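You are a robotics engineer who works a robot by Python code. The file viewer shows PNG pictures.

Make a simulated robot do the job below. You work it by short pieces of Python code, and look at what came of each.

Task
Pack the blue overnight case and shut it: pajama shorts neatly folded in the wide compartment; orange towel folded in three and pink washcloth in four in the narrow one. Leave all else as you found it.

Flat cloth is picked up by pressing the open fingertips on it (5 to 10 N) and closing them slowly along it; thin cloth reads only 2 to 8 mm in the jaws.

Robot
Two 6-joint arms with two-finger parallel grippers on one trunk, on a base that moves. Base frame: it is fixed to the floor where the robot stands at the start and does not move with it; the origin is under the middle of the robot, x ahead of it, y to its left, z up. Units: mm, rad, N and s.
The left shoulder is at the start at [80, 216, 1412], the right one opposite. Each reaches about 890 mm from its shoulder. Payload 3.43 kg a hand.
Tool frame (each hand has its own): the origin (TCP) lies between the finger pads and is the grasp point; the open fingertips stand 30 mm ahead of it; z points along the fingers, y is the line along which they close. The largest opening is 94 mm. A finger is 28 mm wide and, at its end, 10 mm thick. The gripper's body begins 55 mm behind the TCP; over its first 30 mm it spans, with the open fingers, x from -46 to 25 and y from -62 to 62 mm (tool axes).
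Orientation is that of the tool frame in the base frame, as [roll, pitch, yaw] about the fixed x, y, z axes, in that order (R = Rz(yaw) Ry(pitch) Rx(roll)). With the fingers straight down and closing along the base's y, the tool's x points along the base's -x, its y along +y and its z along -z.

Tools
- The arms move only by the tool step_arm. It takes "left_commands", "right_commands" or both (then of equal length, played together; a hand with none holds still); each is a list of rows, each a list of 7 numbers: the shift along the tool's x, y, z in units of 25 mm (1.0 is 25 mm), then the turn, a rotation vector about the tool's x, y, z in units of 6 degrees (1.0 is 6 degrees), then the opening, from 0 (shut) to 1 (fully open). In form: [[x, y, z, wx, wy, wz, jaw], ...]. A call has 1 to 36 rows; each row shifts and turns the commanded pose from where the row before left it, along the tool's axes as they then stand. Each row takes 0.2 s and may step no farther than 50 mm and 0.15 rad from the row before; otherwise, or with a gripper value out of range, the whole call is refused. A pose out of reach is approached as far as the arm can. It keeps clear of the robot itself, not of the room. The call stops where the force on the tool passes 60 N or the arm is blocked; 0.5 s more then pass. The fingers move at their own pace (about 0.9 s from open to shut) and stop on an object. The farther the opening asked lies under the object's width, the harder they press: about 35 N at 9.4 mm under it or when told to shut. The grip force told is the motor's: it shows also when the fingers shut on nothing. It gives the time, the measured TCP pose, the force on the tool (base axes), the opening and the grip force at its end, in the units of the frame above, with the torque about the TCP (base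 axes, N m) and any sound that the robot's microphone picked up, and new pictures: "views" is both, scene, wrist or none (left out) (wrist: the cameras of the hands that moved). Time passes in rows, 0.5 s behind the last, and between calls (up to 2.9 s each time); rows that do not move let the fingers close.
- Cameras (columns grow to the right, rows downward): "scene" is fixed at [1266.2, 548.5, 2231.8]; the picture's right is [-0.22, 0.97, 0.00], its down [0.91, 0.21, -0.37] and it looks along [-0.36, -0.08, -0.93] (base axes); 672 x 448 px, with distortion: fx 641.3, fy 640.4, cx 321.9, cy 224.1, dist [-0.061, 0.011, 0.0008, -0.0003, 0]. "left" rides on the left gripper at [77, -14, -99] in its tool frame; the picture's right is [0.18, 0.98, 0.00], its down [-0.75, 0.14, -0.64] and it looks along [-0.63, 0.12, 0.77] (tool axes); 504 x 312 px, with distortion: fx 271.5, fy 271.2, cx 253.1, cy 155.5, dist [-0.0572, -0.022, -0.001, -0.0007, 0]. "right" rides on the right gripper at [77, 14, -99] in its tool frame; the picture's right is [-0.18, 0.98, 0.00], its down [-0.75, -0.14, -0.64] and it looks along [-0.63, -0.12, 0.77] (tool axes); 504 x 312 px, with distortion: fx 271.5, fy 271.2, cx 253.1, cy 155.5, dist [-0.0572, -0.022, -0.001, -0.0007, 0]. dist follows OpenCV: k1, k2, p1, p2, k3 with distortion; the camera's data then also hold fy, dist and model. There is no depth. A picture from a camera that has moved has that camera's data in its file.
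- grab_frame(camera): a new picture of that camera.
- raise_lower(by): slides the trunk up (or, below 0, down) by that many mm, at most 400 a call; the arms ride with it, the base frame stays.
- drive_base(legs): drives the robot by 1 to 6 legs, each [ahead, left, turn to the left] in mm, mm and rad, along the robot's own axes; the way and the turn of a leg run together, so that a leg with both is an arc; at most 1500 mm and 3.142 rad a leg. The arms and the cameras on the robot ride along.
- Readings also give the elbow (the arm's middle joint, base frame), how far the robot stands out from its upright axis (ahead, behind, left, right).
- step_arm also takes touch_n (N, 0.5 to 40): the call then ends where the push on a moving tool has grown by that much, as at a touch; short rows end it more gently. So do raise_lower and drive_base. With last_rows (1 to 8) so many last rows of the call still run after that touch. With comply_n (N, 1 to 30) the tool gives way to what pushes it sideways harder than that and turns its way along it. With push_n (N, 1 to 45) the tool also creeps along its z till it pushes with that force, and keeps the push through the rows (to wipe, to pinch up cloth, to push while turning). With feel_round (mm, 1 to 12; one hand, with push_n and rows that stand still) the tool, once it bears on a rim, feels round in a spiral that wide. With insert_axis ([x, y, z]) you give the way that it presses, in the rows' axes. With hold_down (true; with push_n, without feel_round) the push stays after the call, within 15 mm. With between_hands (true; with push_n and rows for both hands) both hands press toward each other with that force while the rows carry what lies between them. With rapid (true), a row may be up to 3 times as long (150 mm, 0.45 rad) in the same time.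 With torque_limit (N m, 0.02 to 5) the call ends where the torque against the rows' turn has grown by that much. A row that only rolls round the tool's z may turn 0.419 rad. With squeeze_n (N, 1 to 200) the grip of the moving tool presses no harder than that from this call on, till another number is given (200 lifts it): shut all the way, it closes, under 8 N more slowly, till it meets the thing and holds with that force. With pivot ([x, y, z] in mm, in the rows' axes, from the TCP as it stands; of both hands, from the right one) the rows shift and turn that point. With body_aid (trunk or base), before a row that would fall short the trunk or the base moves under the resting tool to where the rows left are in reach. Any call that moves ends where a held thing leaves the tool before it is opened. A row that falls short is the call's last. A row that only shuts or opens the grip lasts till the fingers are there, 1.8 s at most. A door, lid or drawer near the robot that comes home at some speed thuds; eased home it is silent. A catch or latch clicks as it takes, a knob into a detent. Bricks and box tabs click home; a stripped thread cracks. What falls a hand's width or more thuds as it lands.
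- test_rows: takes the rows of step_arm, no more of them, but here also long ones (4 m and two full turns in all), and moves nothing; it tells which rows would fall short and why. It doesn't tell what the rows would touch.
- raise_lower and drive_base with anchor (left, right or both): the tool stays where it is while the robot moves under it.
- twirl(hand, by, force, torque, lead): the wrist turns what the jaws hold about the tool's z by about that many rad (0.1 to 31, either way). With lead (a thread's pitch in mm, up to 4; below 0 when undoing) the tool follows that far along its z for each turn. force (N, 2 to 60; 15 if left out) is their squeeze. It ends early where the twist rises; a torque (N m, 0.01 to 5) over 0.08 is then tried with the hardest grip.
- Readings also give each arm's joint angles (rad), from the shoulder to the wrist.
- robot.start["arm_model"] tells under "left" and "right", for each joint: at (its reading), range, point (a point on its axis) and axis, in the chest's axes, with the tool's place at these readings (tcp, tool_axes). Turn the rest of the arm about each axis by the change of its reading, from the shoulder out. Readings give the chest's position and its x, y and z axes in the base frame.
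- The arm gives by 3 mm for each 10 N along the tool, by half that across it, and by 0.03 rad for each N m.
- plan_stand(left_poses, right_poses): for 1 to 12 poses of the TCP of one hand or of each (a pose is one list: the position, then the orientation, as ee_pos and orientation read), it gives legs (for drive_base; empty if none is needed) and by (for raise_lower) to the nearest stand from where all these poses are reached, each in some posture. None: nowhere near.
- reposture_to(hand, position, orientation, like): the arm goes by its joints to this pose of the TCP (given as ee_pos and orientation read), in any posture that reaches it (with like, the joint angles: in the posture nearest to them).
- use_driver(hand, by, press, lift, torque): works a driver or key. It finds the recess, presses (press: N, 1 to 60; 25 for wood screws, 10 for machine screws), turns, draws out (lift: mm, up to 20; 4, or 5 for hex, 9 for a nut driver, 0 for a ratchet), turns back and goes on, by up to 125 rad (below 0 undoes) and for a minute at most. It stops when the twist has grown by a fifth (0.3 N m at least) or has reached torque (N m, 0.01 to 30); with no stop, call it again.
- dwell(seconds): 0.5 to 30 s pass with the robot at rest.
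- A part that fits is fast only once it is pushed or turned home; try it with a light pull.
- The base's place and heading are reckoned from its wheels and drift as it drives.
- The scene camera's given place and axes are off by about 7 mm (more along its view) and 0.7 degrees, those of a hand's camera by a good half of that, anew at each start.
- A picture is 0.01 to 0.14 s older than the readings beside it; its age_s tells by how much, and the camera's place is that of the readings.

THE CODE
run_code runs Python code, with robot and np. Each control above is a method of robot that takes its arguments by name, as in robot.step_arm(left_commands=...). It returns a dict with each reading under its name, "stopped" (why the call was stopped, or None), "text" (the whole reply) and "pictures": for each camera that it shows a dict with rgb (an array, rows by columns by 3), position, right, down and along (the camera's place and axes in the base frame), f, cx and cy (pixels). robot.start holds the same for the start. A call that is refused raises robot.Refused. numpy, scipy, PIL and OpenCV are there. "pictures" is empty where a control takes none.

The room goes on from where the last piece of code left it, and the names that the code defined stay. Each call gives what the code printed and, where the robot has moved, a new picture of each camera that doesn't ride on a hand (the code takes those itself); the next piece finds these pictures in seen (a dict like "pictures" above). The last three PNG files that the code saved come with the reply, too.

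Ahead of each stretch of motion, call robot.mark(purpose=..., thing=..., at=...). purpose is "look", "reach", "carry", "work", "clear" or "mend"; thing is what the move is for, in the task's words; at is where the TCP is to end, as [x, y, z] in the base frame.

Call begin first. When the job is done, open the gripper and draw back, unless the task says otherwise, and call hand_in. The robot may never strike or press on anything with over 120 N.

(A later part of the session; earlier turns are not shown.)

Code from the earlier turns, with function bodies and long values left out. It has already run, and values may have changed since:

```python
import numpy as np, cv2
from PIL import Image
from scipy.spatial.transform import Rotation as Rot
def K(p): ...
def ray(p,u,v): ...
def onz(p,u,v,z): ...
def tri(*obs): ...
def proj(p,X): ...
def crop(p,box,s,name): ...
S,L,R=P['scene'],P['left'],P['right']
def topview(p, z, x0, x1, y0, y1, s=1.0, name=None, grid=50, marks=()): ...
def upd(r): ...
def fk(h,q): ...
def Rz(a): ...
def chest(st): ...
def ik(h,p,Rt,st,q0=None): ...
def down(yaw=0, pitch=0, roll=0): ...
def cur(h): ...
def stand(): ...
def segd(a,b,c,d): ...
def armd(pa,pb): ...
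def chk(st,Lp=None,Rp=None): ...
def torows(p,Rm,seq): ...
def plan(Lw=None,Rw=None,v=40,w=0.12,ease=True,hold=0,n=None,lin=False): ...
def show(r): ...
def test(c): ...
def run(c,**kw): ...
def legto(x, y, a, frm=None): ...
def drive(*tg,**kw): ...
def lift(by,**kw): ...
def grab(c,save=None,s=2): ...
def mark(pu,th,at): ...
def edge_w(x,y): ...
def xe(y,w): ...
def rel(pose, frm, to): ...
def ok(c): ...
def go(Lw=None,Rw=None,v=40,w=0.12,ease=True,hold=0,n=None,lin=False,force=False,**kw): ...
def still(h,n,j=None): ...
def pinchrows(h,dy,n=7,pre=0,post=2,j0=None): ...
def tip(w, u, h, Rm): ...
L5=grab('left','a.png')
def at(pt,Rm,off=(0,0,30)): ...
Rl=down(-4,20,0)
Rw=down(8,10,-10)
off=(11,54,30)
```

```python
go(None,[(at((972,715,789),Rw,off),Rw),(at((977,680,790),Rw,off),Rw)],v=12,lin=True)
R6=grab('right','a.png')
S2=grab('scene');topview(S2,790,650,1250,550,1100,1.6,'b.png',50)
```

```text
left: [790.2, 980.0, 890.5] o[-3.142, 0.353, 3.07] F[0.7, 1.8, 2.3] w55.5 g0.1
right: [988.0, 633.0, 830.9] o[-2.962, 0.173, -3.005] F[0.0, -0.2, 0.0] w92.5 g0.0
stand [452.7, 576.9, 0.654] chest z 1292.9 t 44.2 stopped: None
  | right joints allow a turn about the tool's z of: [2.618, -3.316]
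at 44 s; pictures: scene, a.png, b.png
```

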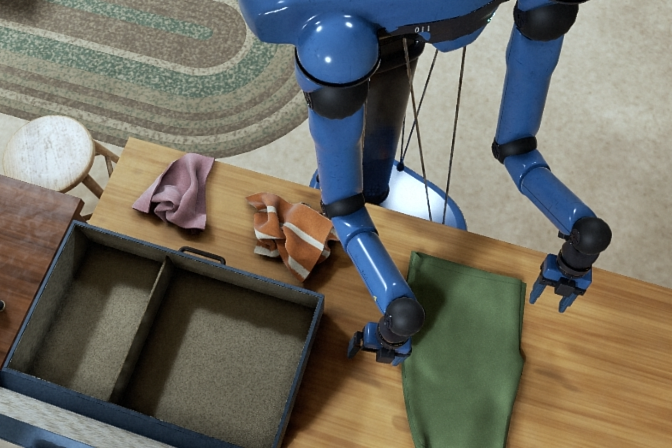

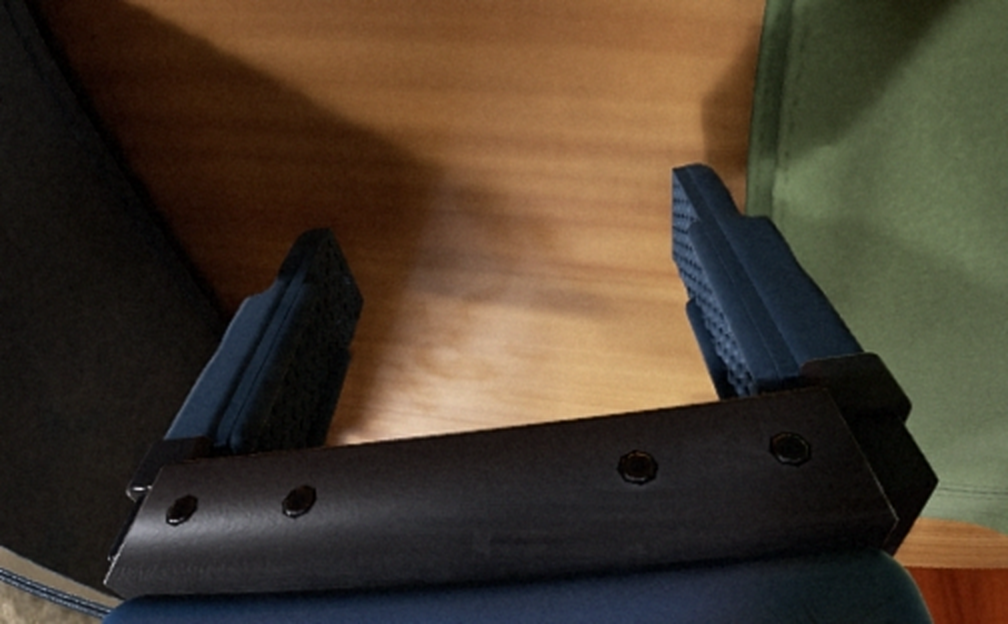

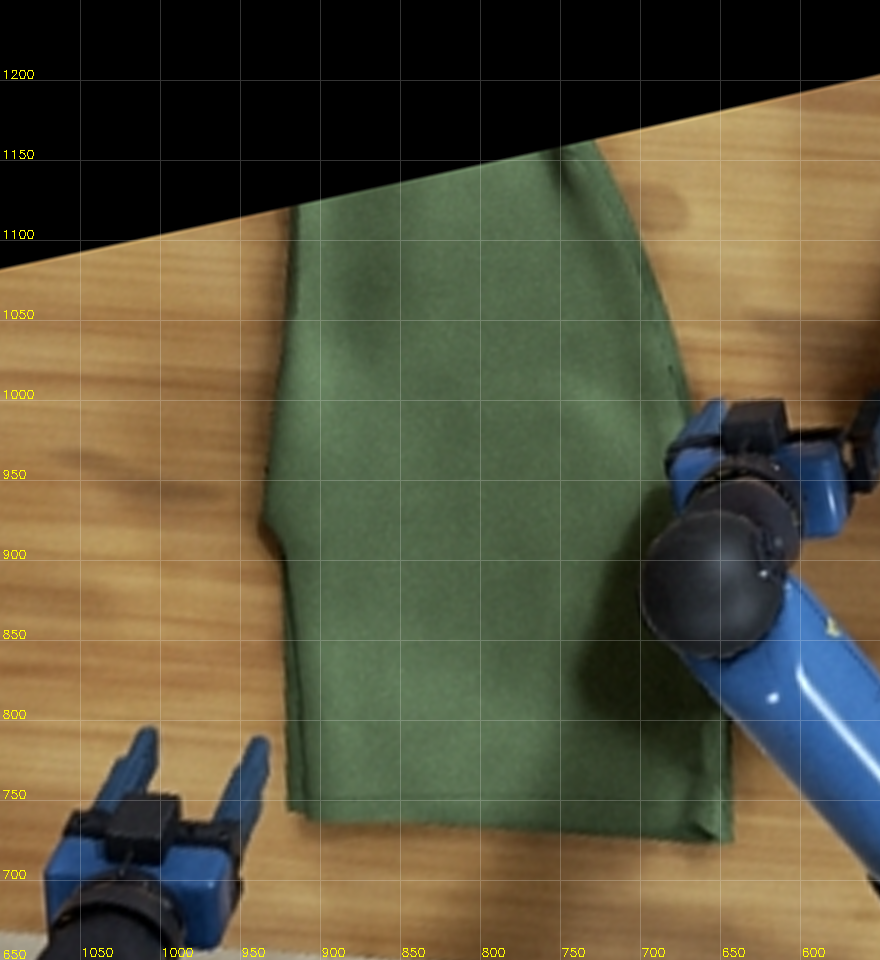

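```python
crop(L5,(0,40,200,240),5,'a.png')
crop(R,(300,140,504,312),5,'b.png')
bl=onz(L5,144,125.5,780);br=onz(R,341.5,183,780);print('bottom corners',bl,br,np.linalg.norm(bl-br),np.degrees(np.arctan2(bl[0]-br[0],bl[1]-br[1])))
def onplane(p,u,v,p0,n):
    o,d=ray(p,u,v);return o+d*((np.array(p0)-o)@n)/(d@n)
nf=np.array([np.cos(.07),-np.sin(.07),0])
print('top edge',onplane(L5,2,186,bl,nf),onplane(L5,52,213,bl,nf),'latch',onplane(L5,15,160,bl,nf),'bottom',onz(L5,10,74,780))
print('top edge R',onplane(R,475,245,br,nf),onplane(R,503,241,br,nf),onplane(L,2,238,br,nf))
# scene calibration
obs=[((671.5,323),(763,1300,783)),((529.5,364),(931,973,784)),((414,250.3),tuple(onz(L5,329.5,22,785))),((414,250.3),tuple(onz(L,442,174.5,785)))]
print(obs)
print('table corner',onz(S,129.5,137.5,780),[onz(R,u,v,780) for u,v in((340,10),(336,60),(327,200))],[onz(L,u,v,780) for u,v in((100,19),(300,66),(500,130))],[onz(S,u,v,780) for u,v in((130,137.5),(300,183),(500,240),(671,288))])
```

```text
bottom corners [923.376 482.912 780.   ] [ 861.969 -105.181  780.   ] 591.2904760082577 5.9610280219420355
top edge [915.721 373.735 918.52 ] [920.923 447.928 920.892] latch [915.201 366.318 885.042] bottom [906.091 263.357 780.   ]
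top edge R [871.464  30.238 903.655] [874.248  69.946 904.694] [869.266  -1.102 891.073]
[((671.5, 323), (763, 1300, 783)), ((529.5, 364), (931, 973, 784)), ((414, 250.3), (np.float64(719.0840278386503), np.float64(666.1975061407718), np.float64(785.0))), ((414, 250.3), (np.float64(714.3617250739687), np.float64(665.5011715326125), np.float64(785.0)))]
table corner [ 577.373 -122.372  780.   ] [array([ 617.052, -110.015,  780.   ]), array([ 667.262, -114.457,  780.   ]), array([ 897.618, -127.554,  780.   ])] [array([573.967, 155.135, 780.   ]), array([588.124, 383.524, 780.   ]), array([617.969, 710.929, 780.   ])] [array([ 577.086, -121.092,  780.   ]), array([605.831, 340.16 , 780.   ]), array([645.094, 848.701, 780.   ]), array([ 674.449, 1267.32 ,  780.   ])]
at 44 s; pictures: a.png, b.png
```

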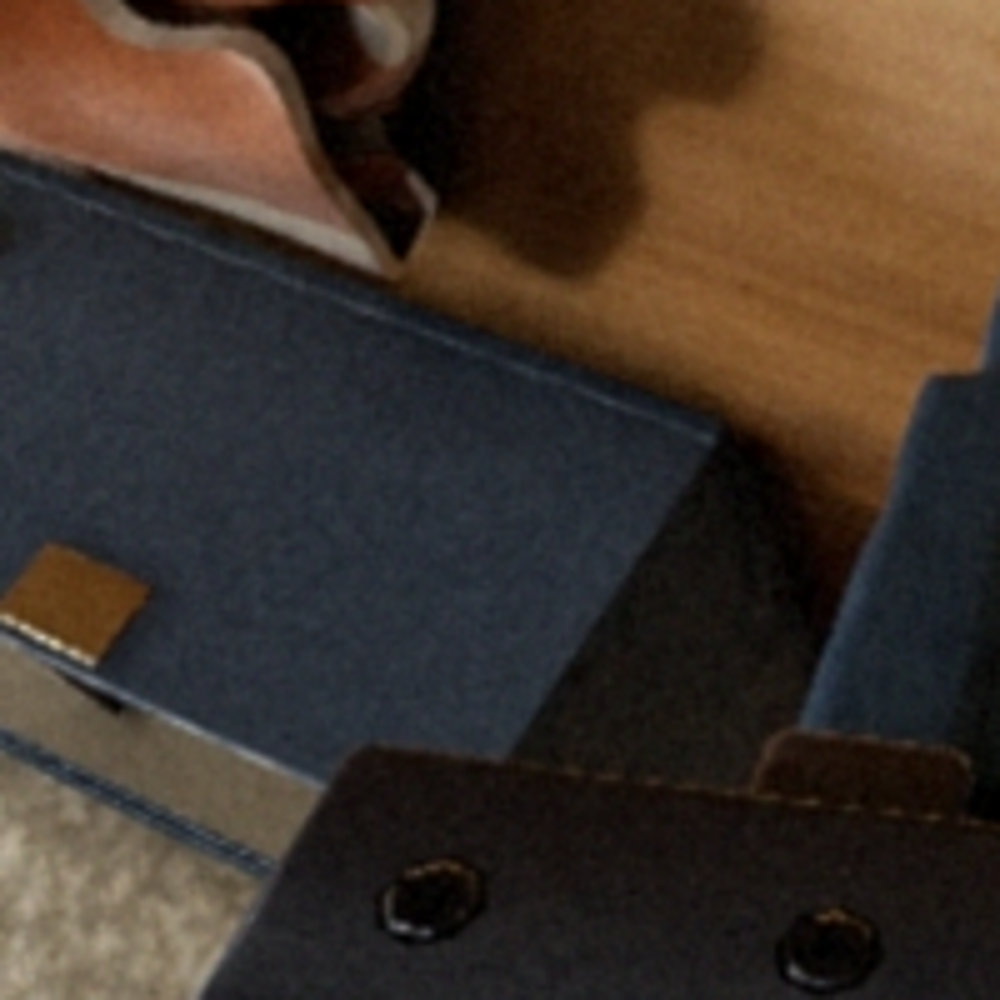

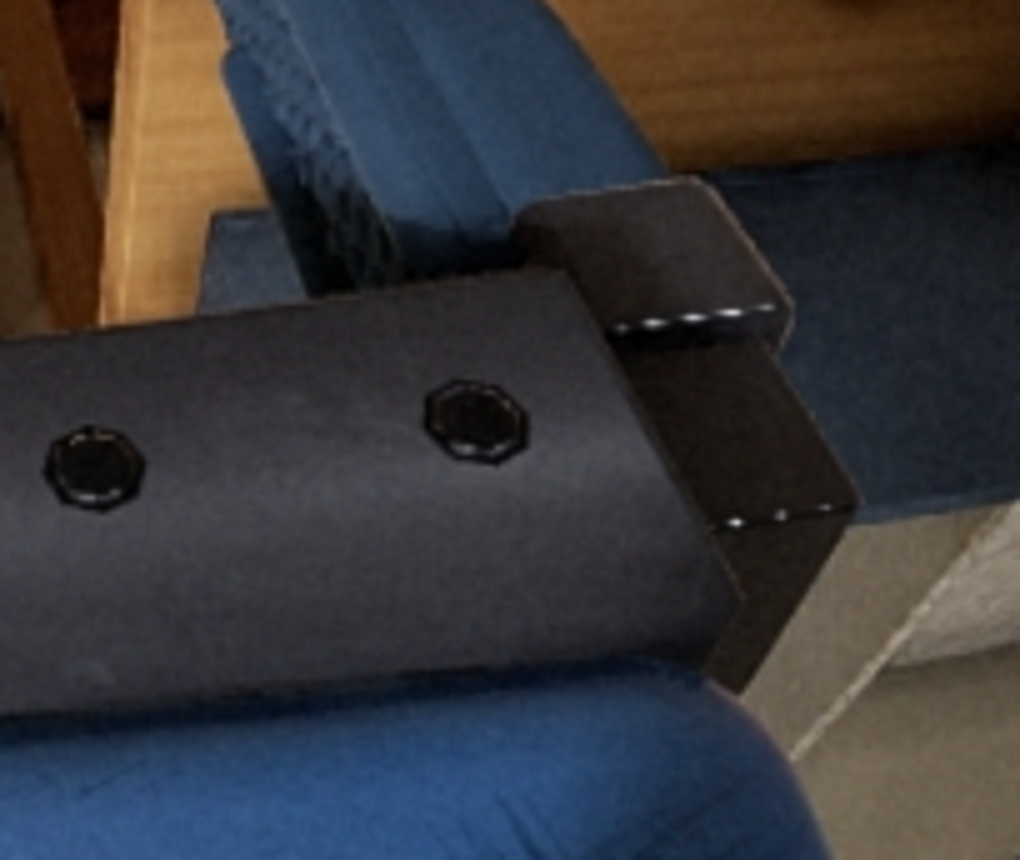

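```python
Cc=np.array([865,-107,0.]);cw=np.array([np.cos(.07),-np.sin(.07),0]);cu=np.array([np.sin(.07),np.cos(.07),0])
def cpt(w,u,z): return Cc+cw*w+cu*u+[0,0,z]
def lean(Rm,deg): return Rot.from_rotvec(-cu*np.radians(deg)).as_matrix()@Rm   # fingers lean ahead
RL=down(86);RR=down(-94)
s0=stand();ZC=1430
sp=[xe(825,-175),825,-.07,ZC]
sc_=[xe(330,-160),330,-.07,ZC];print(sp,sc_)
pl=tip(242,-36,3,RL);pr=tip(242,-255,3,RR);print(pl,pr)
chk(sp,(pl,RL),(pr,RR));chk(sp,(pl+[0,0,100],lean(RL,8)),(pr+[0,0,100],lean(RR,8)))
for w,z,ln in((290,1140,15),(315,1008,20),(200,890,10),(90,800,0)):
    a,b=lean(RL,ln),lean(RR,ln);print(w,z);chk(sc_,(at(cpt(w,517,z),a),a),(at(cpt(w,298,z),b),b))
print(ok(plan([rel((pl+[0,0,110],lean(RL,8)),sp,s0),rel((pl,RL),sp,s0)],[rel((pr+[0,0,110],lean(RR,8)),sp,s0),rel((pr,RR),sp,s0)]) ) if False else '')
s0b=list(s0);print([rel((x,RL),sp,s0)[0] for x in (pl,pr)])
```

```text
[np.float64(462.7328728876346), 825, -0.07, 1430] [np.float64(442.87219806869444), 330, -0.07, 1430]
[980.204 932.605 813.   ] [966.206 714.053 813.   ]
   left err 0.0 [-0.17  0.24  0.    1.24  0.   -1.48  1.74] elbow [ 676. 1006. 1085.]
   right err 0.0 [-0.32  0.3   0.    1.15 -0.   -1.45  1.89] elbow [ 665.  639. 1093.]
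   gap 219
   left err 0.0 [-0.18  0.15  0.    1.67 -0.02 -1.68  1.74] elbow [ 644. 1012. 1075.]
   right err 0.0 [-0.34  0.2   0.    1.6  -0.05 -1.67  1.9 ] elbow [ 631.  633. 1080.]
   gap 219
290 1140
   left err 0.0 [-0.17  0.94  0.    1.14 -0.05 -1.82  1.73] elbow [ 843.  464. 1245.]
   right err 0.0 [-0.18  0.94  0.    1.14 -0.05 -1.82  1.73] elbow [ 821.  143. 1245.]
   gap 219
315 1008
   left err 0.0 [-0.17  0.85  0.    0.88 -0.06 -1.38  1.74] elbow [ 825.  469. 1216.]
   right err 0.0 [-0.18  0.85  0.    0.88 -0.06 -1.38  1.75] elbow [ 802.  140. 1216.]
   gap 219
200 890
   left err 0.0 [-0.2   0.55  0.    1.08 -0.03 -1.46  1.77] elbow [ 752.  481. 1139.]
   right err 0.0 [-0.2   0.56  0.    1.07 -0.03 -1.46  1.77] elbow [ 728.  138. 1140.]
   gap 219
90 800
   left err 0.0 [-0.22  0.35  0.    1.12  0.   -1.48  1.79] elbow [ 692.  493. 1101.]
   right err 0.0 [-0.23  0.36  0.    1.12 -0.   -1.48  1.8 ] elbow [ 667.  135. 1102.]
   gap 219

[array([ 769.094, 1000.28 ,  675.9  ]), array([903.373, 827.277, 675.9  ])]
at 44 s; pictures: none, as the robot has not moved
```

```python
mark('reach','pajama shorts',pr)
lift(137)
s0=stand()
a=rel((pl+[-8,0,115],lean(RL,8),.65),sp,s0);b=rel((pr+[-8,0,115],lean(RR,8),.65),sp,s0)
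c=plan([a],[b]);print(ok(c))
for nm,pp in (('low',0),):
    print(ok(plan([a,rel((pl,RL,.65),sp,s0)],[b,rel((pr,RR,.65),sp,s0)])))
```

```text
left: [790.4, 980.5, 1026.8] o[-3.142, 0.353, 3.07] F[-0.8, -1.1, 1.3] w55.5 g0.2
right: [987.4, 633.4, 967.3] o[-2.962, 0.173, -3.005] F[-1.6, -1.1, -0.8] w92.5 g0.0
stand [452.6, 576.9, 0.654] chest z 1429.6 t 46.4 stopped: None
True
True
at 46 s; pictures: scene
```

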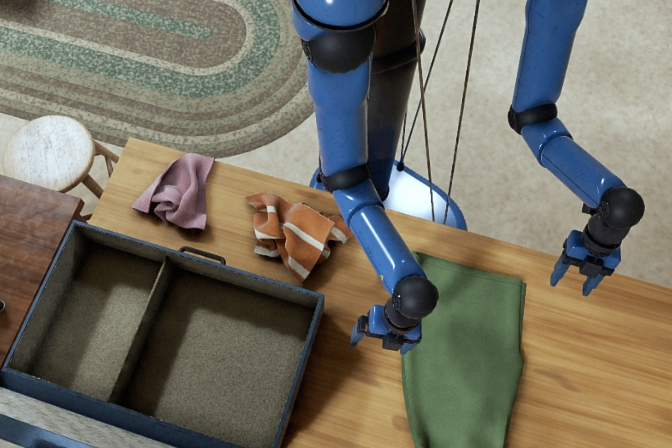

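```python
go([a],[b],w=.14)
drive((sp[0],sp[1],-4))
L7=grab('left');R7=grab('right');S2=grab('scene')
topview(L7,788,650,1300,750,1150,1.5,'a.png',50)
topview(R7,788,650,1300,450,900,1.5,'b.png',50)
Image.fromarray(np.vstack([L7['rgb'],R7['rgb']])).resize((1008,1248),Image.LANCZOS).save('c.png')
```

```text
left: [762.8, 994.8, 928.5] o[-2.999, 0.003, -0.913] F[0.2, 1.8, 0.7] w61.6 g0.0
right: [897.1, 821.3, 927.9] o[3.007, 0.004, 2.23] F[-0.1, -1.7, 0.1] w60.4 g0.0
stand [452.7, 576.9, 0.654] chest z 1429.6 t 50.8 stopped: None
  | left joints allow a turn about the tool's z of: [4.712, -1.222]
  | right joints allow a turn about the tool's z of: [1.047, -4.887]
left: [970.8, 939.7, 929.1] o[-2.998, 0.005, -1.621] F[0.1, 1.3, -1.3] w61.6 g0.1
right: [959.4, 720.7, 928.5] o[3.007, 0.002, 1.524] F[0.1, 0.8, -1.3] w60.4 g0.0
stand [460.2, 820.0, -0.052] chest z 1429.6 t 53.3 stopped: None
at 53 s; pictures: scene, a.png, b.png, c.png
```

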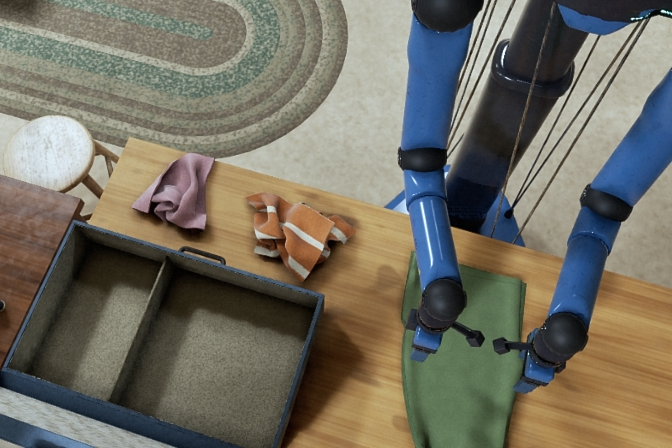

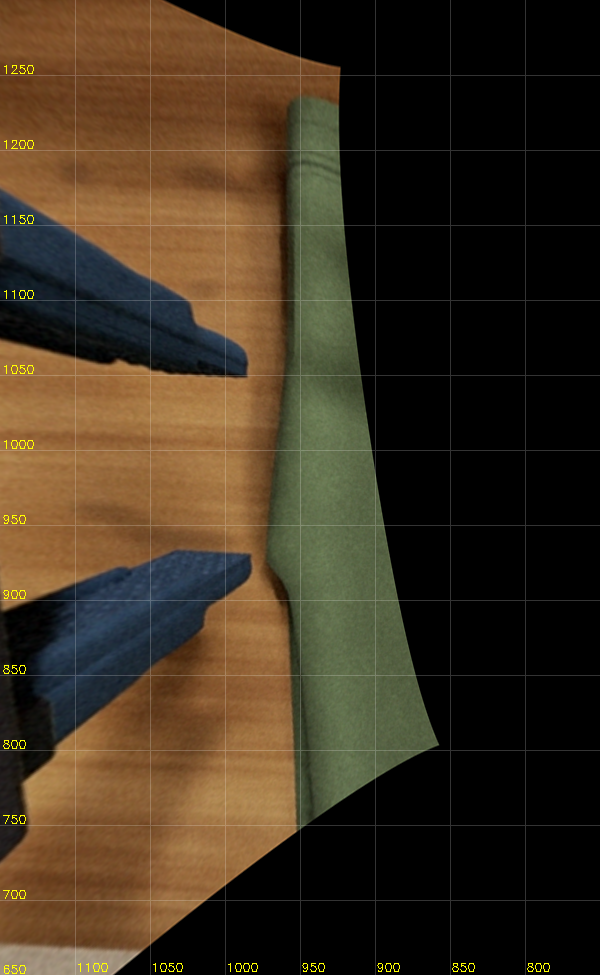

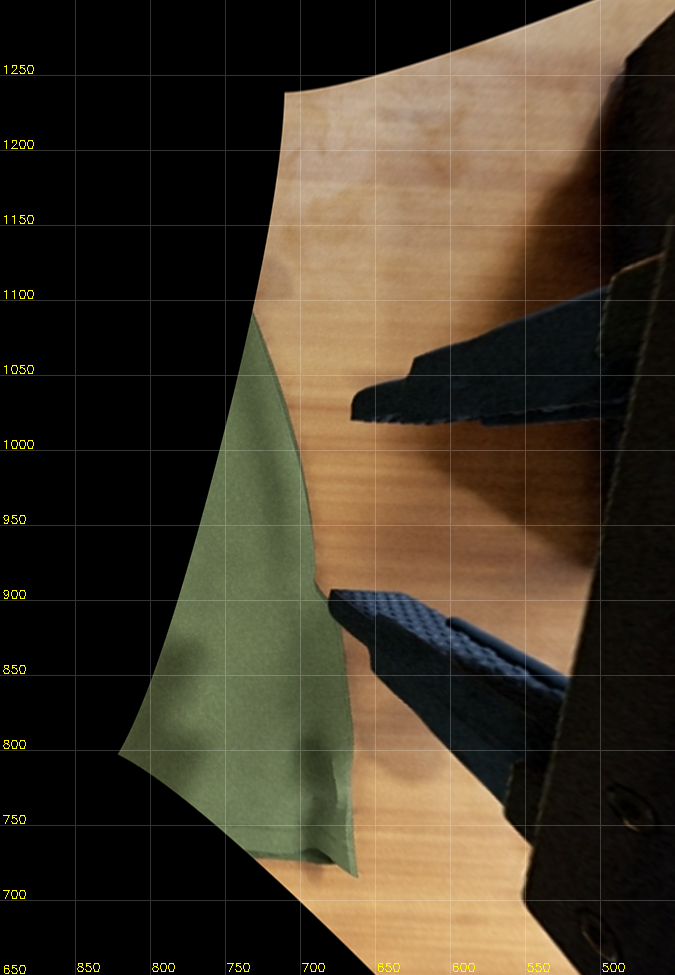

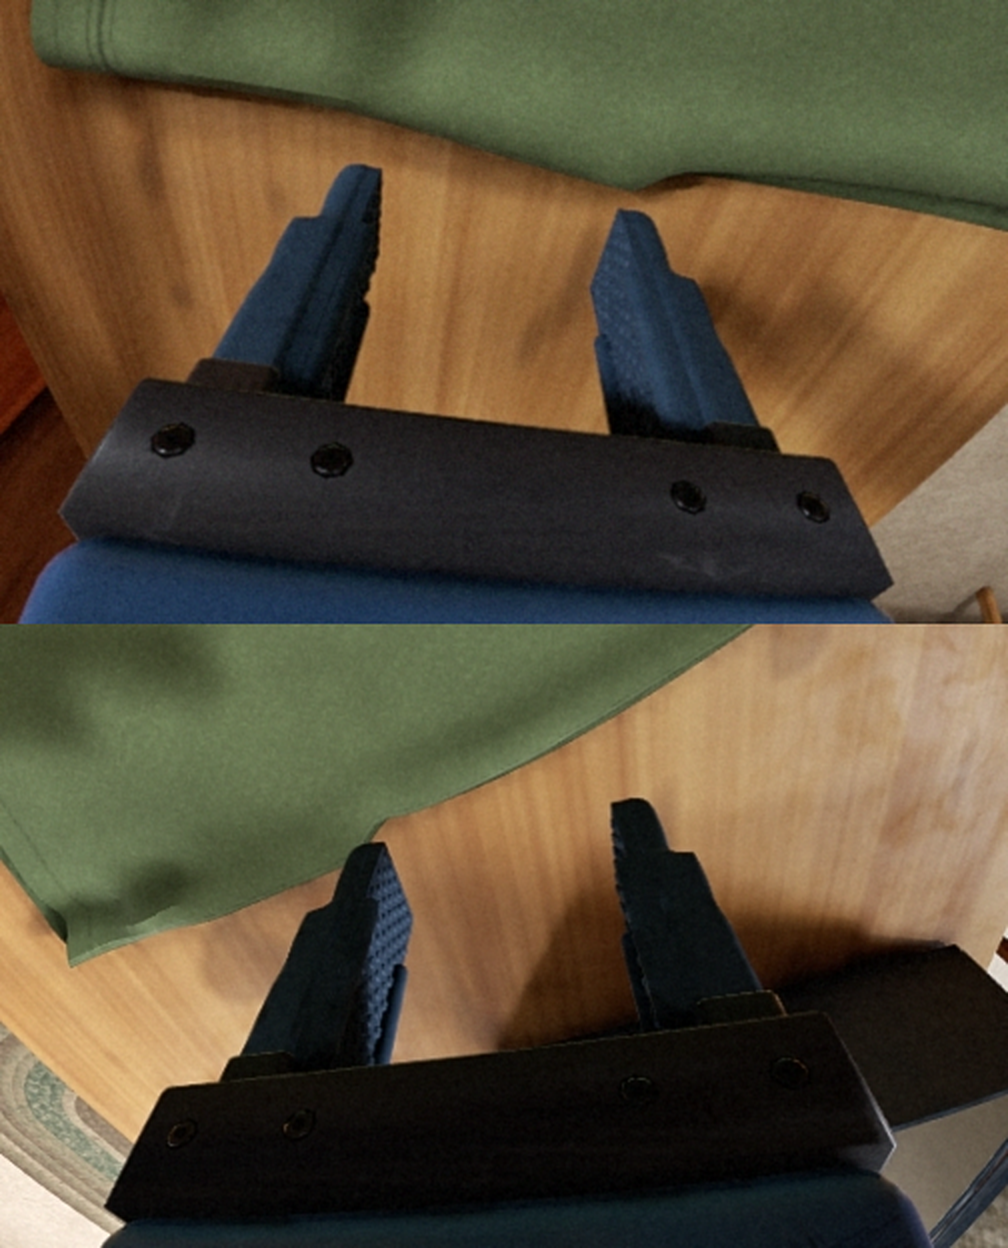

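```python
go([([982,937,823],RL)],[([966,720,823],RR)],v=30)
r=run(dict(left_commands=still('left',7),right_commands=still('right',7)),push_n=8)
mark('work','pajama shorts',[966,720,815])
r=run(dict(left_commands=pinchrows('left',0,n=9),right_commands=pinchrows('right',0,n=9)),push_n=8)
def two(name='c.png'):
    a=grab('left');b=grab('right')
    Image.fromarray(np.vstack([a['rgb'],b['rgb']])).resize((1008,1248),Image.LANCZOS).save(name);return a,b
L7,R7=two()
```

```text
left: [982.7, 938.6, 822.5] o[3.14, -0.002, -1.644] F[1.2, 1.5, 0.9] w60.4 g0.1
right: [966.2, 720.9, 822.8] o[3.14, 0.002, 1.501] F[-0.4, -0.4, -1.2] w60.4 g0.1
stand [460.3, 820.2, -0.051] chest z 1429.6 t 55.4 stopped: None
  | left joints allow a turn about the tool's z of: [4.712, -1.222]
  | right joints allow a turn about the tool's z of: [1.047, -4.887]
left: [982.4, 938.3, 816.0] o[-3.14, 0.0, -1.644] F[0.8, 1.9, 7.4] w60.4 g0.0
right: [966.3, 720.9, 814.3] o[3.14, 0.002, 1.499] F[-1.8, -1.4, 7.7] w60.4 g0.2
stand [460.3, 820.2, -0.051] chest z 1429.7 t 57.0 stopped: None
  | left_mean force: [1.4, 1.99, 3.8]
  | right_mean force: [-1.24, -1.05, 4.16]
  | left joints allow a turn about the tool's z of: [4.712, -1.222]
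  | right joints allow a turn about the tool's z of: [1.047, -4.887]
left: [982.7, 938.0, 814.7] o[-3.142, 0.0, -1.644] F[-0.4, -0.8, 8.3] w8.4 g20.3
right: [966.7, 722.0, 814.5] o[3.135, 0.002, 1.499] F[-1.7, 2.1, 7.7] w7.8 g13.7
stand [460.3, 820.2, -0.051] chest z 1429.6 t 66.2 stopped: None
  | left_mean force: [0.37, -0.52, 7.83]
  | right_mean force: [-1.37, 0.4, 7.94]
  | left joints allow a turn about the tool's z of: [4.712, -1.222]
  | right joints allow a turn about the tool's z of: [1.047, -4.887]
at 66 s; pictures: scene, c.png
```

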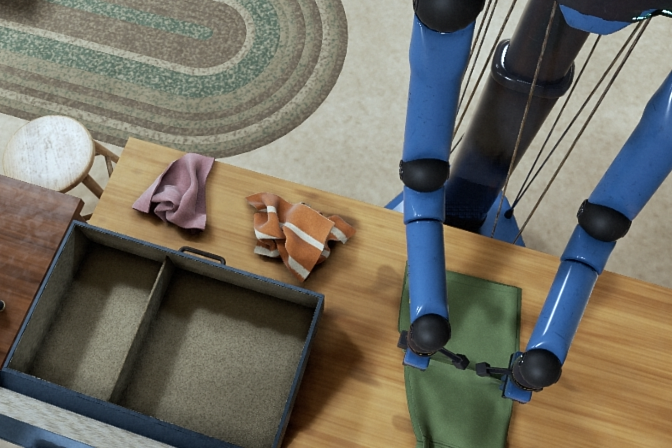

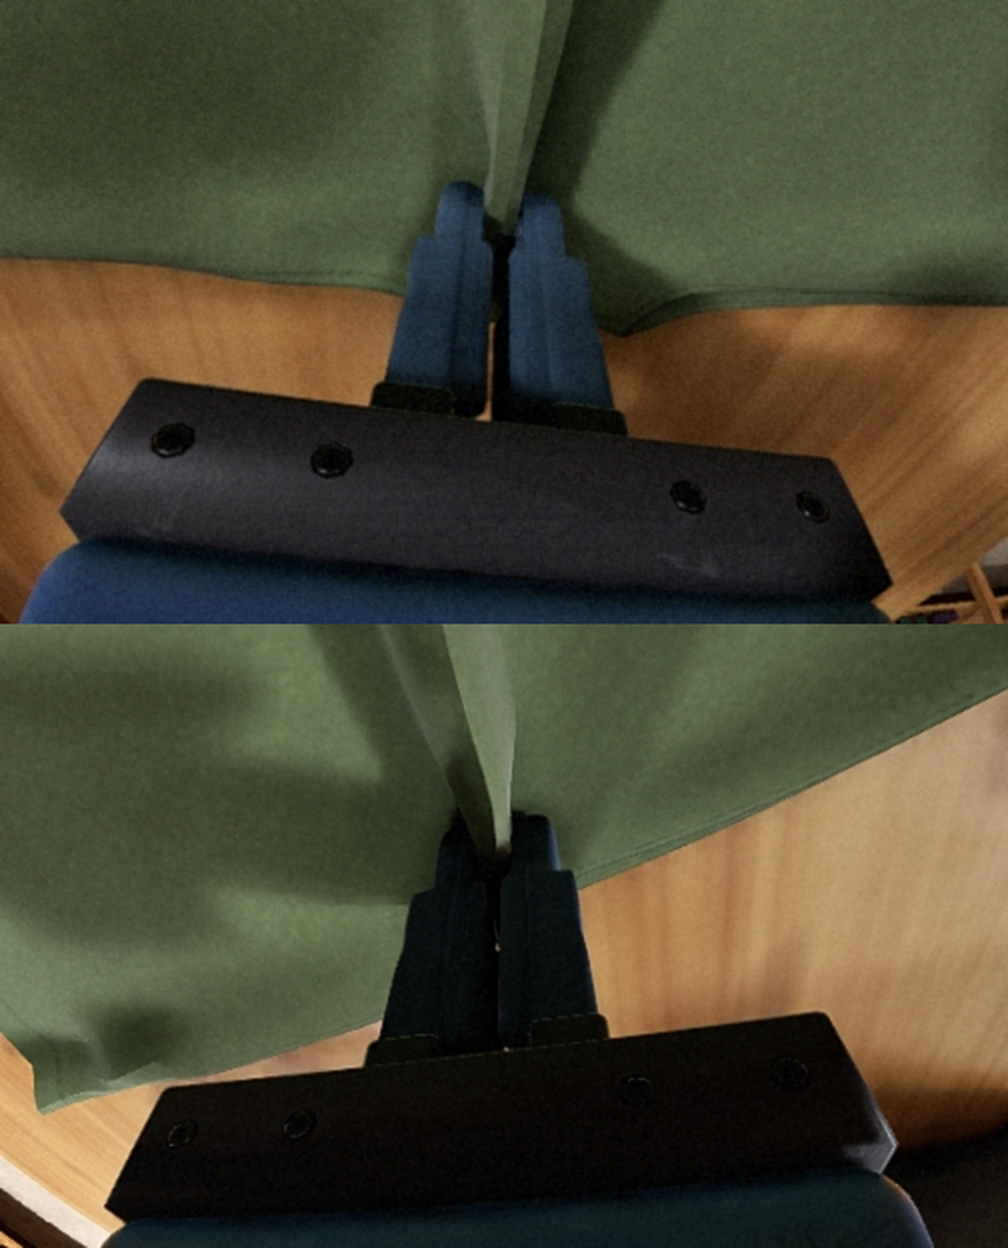

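```python
mark('work','pajama shorts',[1100,712,1165])
pl0,_=cur('left');pr0,_=cur('right')
go([(pl0+[0,1,110],lean(RL,2))],[(pr0+[0,-1,110],lean(RR,2))],v=22)
L7,R7=two()
S2=grab('scene');crop(S2,(360,220,600,448),4,'a.png')
```

```text
left: [983.1, 939.7, 921.4] o[-3.112, -0.007, -1.641] F[0.6, 0.0, 0.6] w8.0 g19.7
right: [967.2, 720.5, 919.6] o[3.117, 0.004, 1.499] F[1.8, 1.1, -3.1] w7.2 g12.8
stand [460.3, 820.2, -0.051] chest z 1429.6 t 68.2 stopped: None
  | left joints allow a turn about the tool's z of: [4.712, -1.222]
  | right joints allow a turn about the tool's z of: [1.047, -4.887]
at 68 s; pictures: scene, c.png, a.png
```

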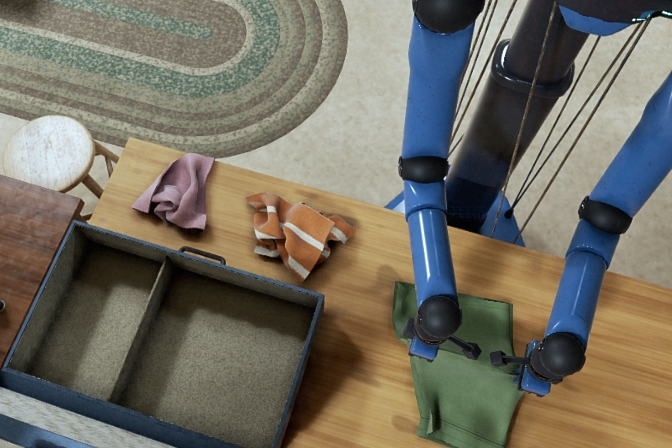

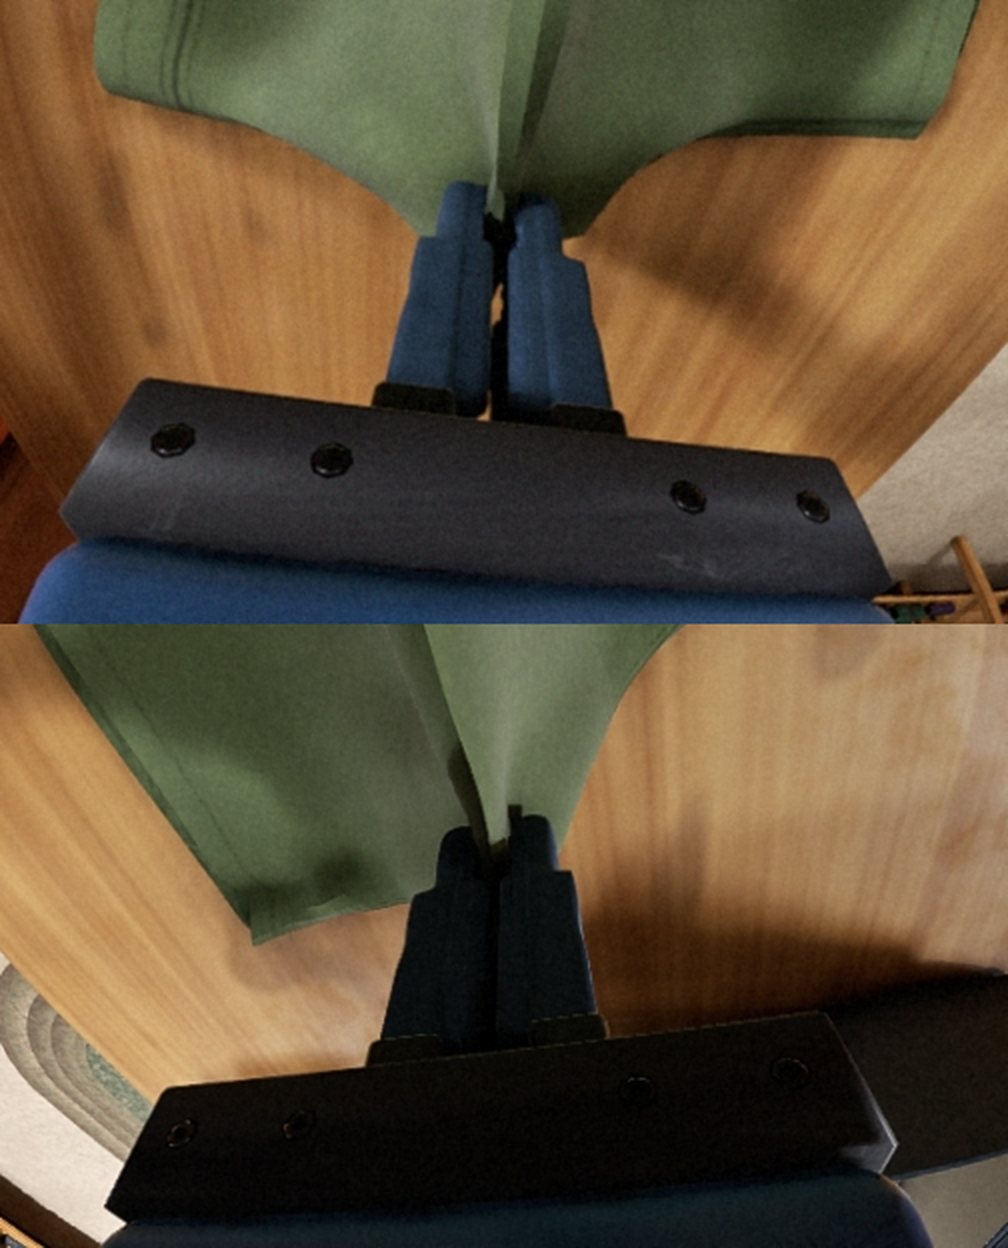

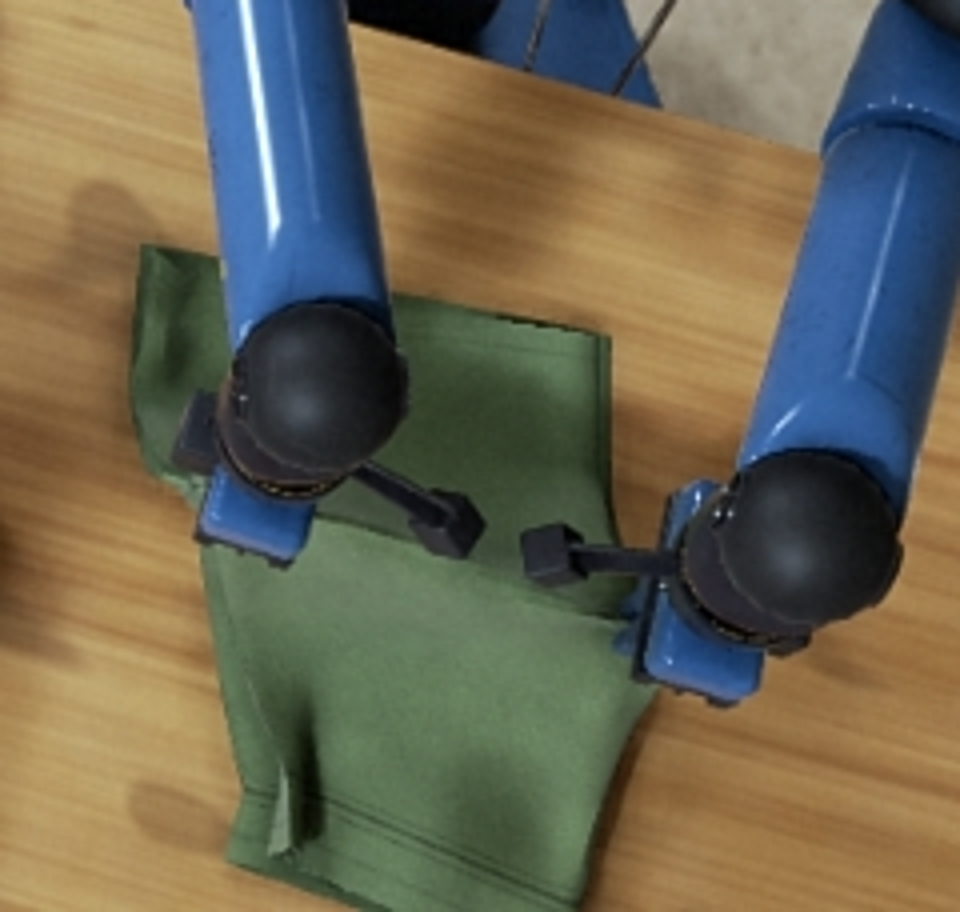

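```python
a1,b1=lean(RL,12),lean(RR,12)
go([(pl0+cw*35+[0,1,235],lean(RL,10)),(pl0+cw*110+[0,1,320],lean(RL,14)),(pl0+cw*185+[0,1,352],a1)],[(pr0+cw*35+[0,-1,235],lean(RR,10)),(pr0+cw*115+[0,-1,320],lean(RR,14)),(pr0+cw*186+[0,-1,352],b1)],v=30)
L7,R7=two()
S2=grab('scene');crop(S2,(360,220,600,448),4,'a.png')
```

```text
TEST FAIL 14 rows: left hand would fall short: row 7, 8 (row 7: joint 5 at its end (1 is at the shoulder); short by 18.0 mm and 0.0 rad; another posture of the arm reaches the last pose; with body_aid the robot looks for a place from which the rows are in reach)
right hand would fall short: row 7, 8 (row 7: joint 5 at its end (1 is at the shoulder); short by 10.0 mm and 0.0 rad; another posture of the arm reaches the last pose; with body_aid the robot looks for a place from which the rows are in reach)
Traceback (most recent call last):
  File "code35", line 3, in <module>
    go([(pl0+cw*35+[0,1,235],lean(RL,10)),(pl0+cw*110+[0,1,320],lean(RL,14)),(pl0+cw*185+[0,1,352],a1)],[(pr0+cw*35+[0,-1,235],lean(RR,10)),(pr0+cw*115+[0,-1,320],lean(RR,14)),(pr0+cw*186+[0,-1,352],b1)],v=30)
    ~~^^^^^^^^^^^^^^^^^^^^^^^^^^^^^^^^^^^^^^^^^^^^^^^^^^^^^^^^^^^^^^^^^^^^^^^^^^^^^^^^^^^^^^^^^^^^^^^^^^^^^^^^^^^^^^^^^^^^^^^^^^^^^^^^^^^^^^^^^^^^^^^^^^^^^^^^^^^^^^^^^^^^^^^^^^^^^^^^^^^^^^^^^^^^^^^^^^^^^^^^^^^
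  File "code10", line 8, in go
    if not ok(c) and not force: raise RuntimeError('would fall short')
                                ^^^^^^^^^^^^^^^^^^^^^^^^^^^^^^^^^^^^^^
RuntimeError: would fall short
at 68 s; pictures: scene
```

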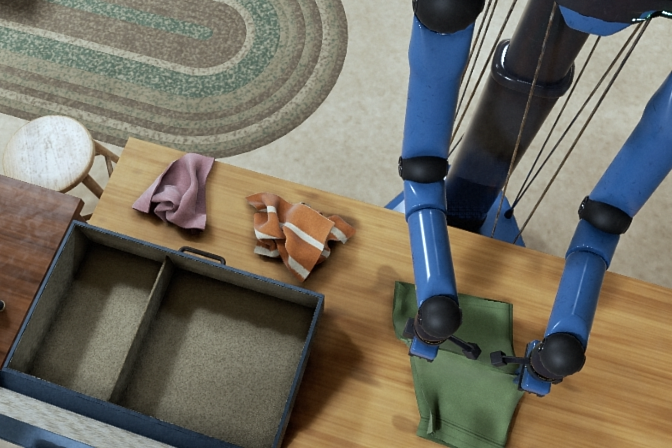

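```python
go([(pl0+cw*45+[0,1,222],lean(RL,14)),(pl0+cw*125+[0,1,305],lean(RL,19)),(pl0+cw*195+[0,1,350],lean(RL,17))],[(pr0+cw*47+[0,-1,222],lean(RR,14)),(pr0+cw*128+[0,-1,305],lean(RR,19)),(pr0+cw*196+[0,-1,350],lean(RR,17))],v=30)
L7,R7=two()
S2=grab('scene');crop(S2,(360,220,600,448),4,'a.png')
```

```text
left: [1175.6, 924.4, 1164.8] o[-2.841, 0.007, -1.639] F[0.1, -1.0, -0.1] w8.0 g18.8
right: [1161.9, 705.8, 1165.4] o[2.84, 0.0, 1.504] F[-1.4, 1.4, -3.7] w7.2 g12.2
stand [460.3, 820.2, -0.051] chest z 1429.6 t 72.1 stopped: None
  | left joints allow a turn about the tool's z of: [4.538, -1.222]
  | right joints allow a turn about the tool's z of: [1.222, -4.712]
at 73 s; pictures: scene, c.png, a.png
```

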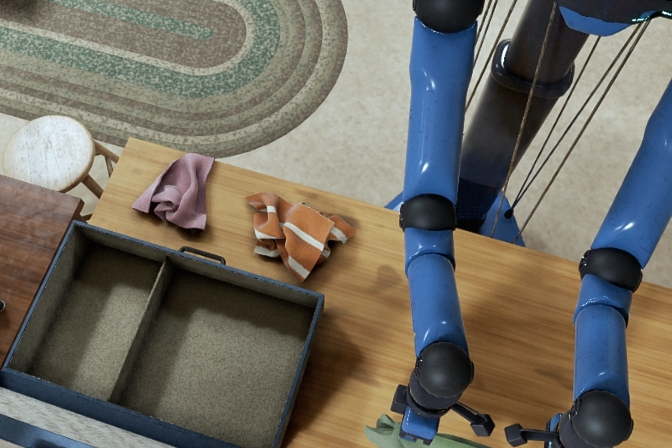

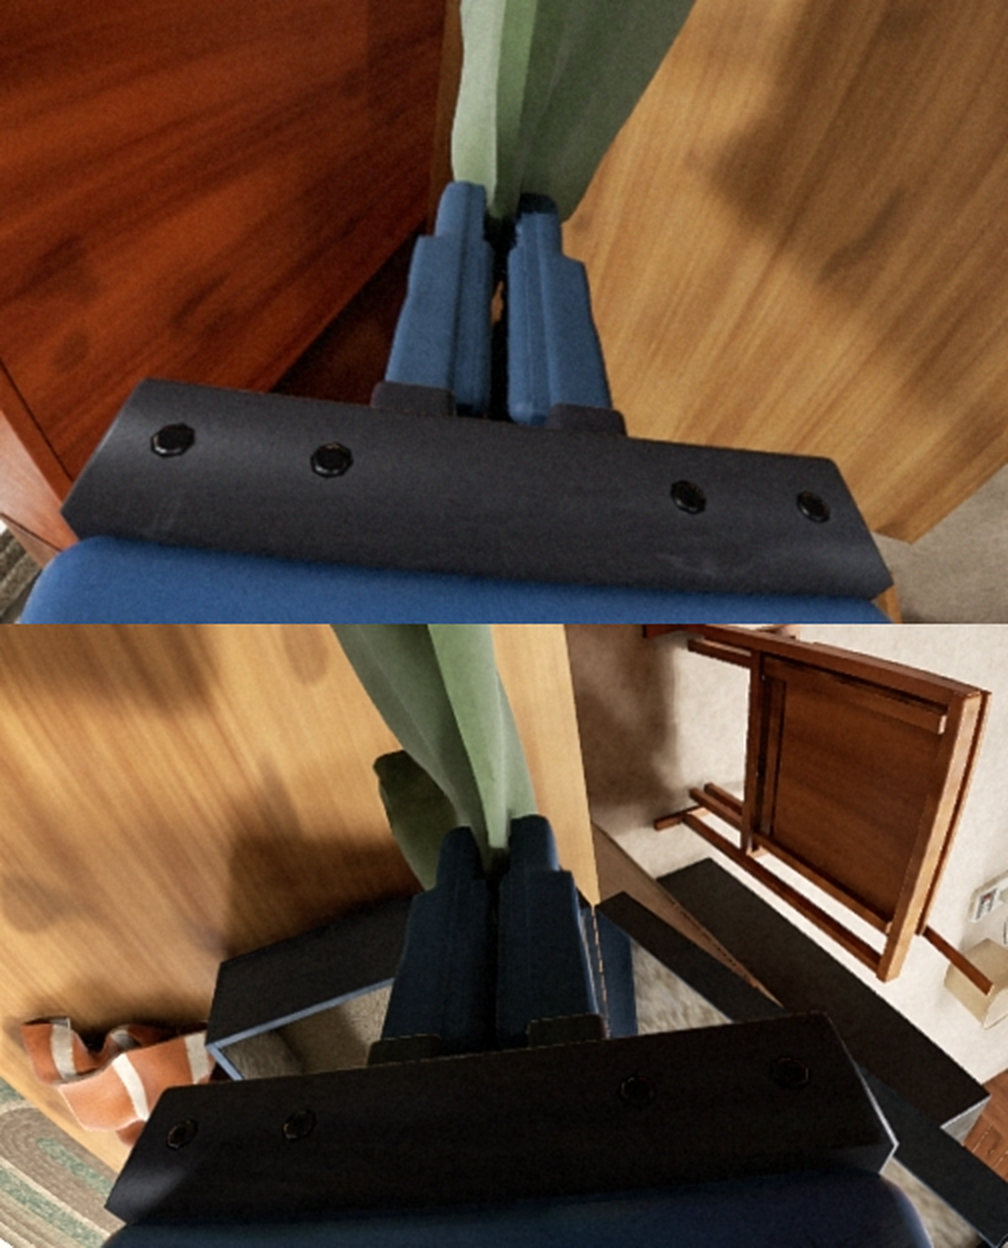

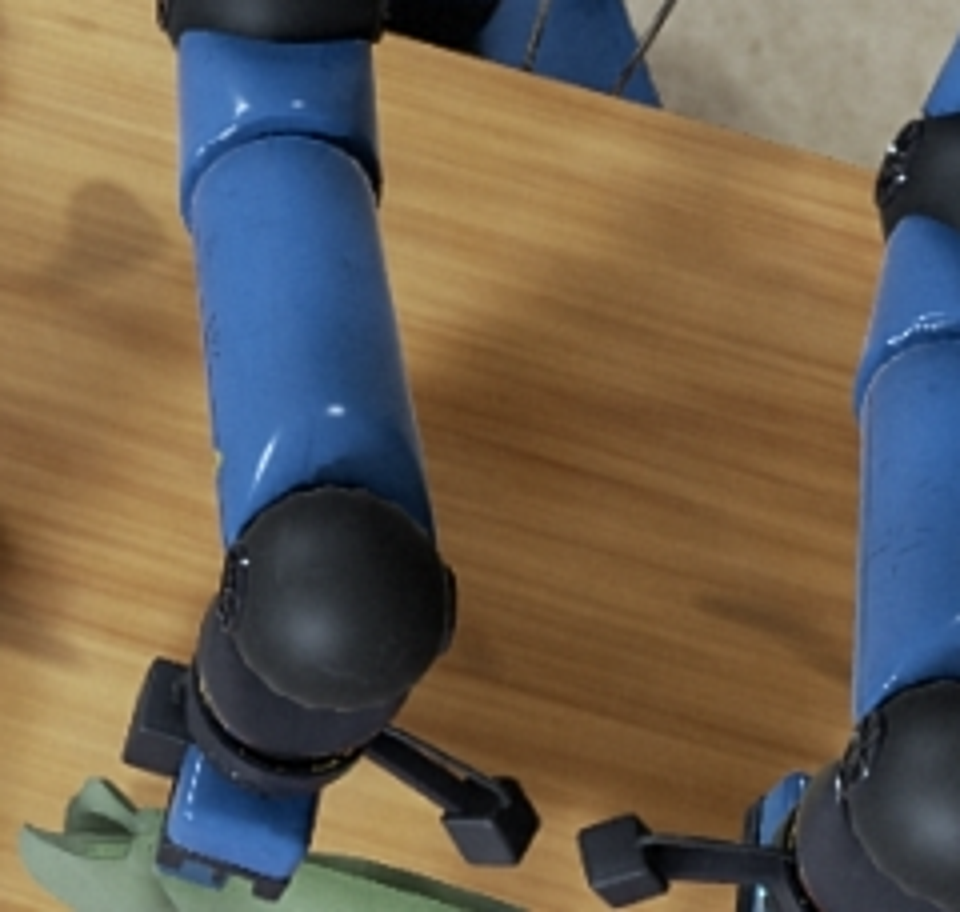

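```python
crop(R7,(0,100,252,312),5,'a.png');crop(R7,(252,80,504,312),5,'b.png')
def incase(X): d=np.array(X)-Cc;return np.array([d@cw,d@cu,d[2]]).round(1)
print('bottom',incase(onz(R7,110,170,780)))
X,e=tri((R7,104,210),(S,324.5,295));print(X,e,incase(X))
for n,(u,v) in dict(topfront=(104,210),bot=(110,170),rim2=(195,176),lidA=(298,141),lidB=(312,134),lidC=(400,196),lidD=(503,305),lidE=(490,311),back=(293,140)).items():
    print(n,incase(onplane(R7,u,v,cpt(0,591,0),cu)))
```

```text
bottom [  3.8 598.3 780. ]
[897.8 469.9 869.7] [0.7, 0.7] [ -7.6 577.8 869.7]
topfront [  0.8 591.  885.3]
bot [ -1.3 591.  768.6]
rim2 [169.9 591.  878.6]
lidA [372.4 591.  880.5]
lidB [404.7 591.  874.4]
lidC [ 444.   591.  1070.8]
lidD [ 446.1  591.  1246.5]
lidE [ 428.4  591.  1242.4]
back [365.5 591.  872.8]
at 73 s; pictures: a.png, b.png
```

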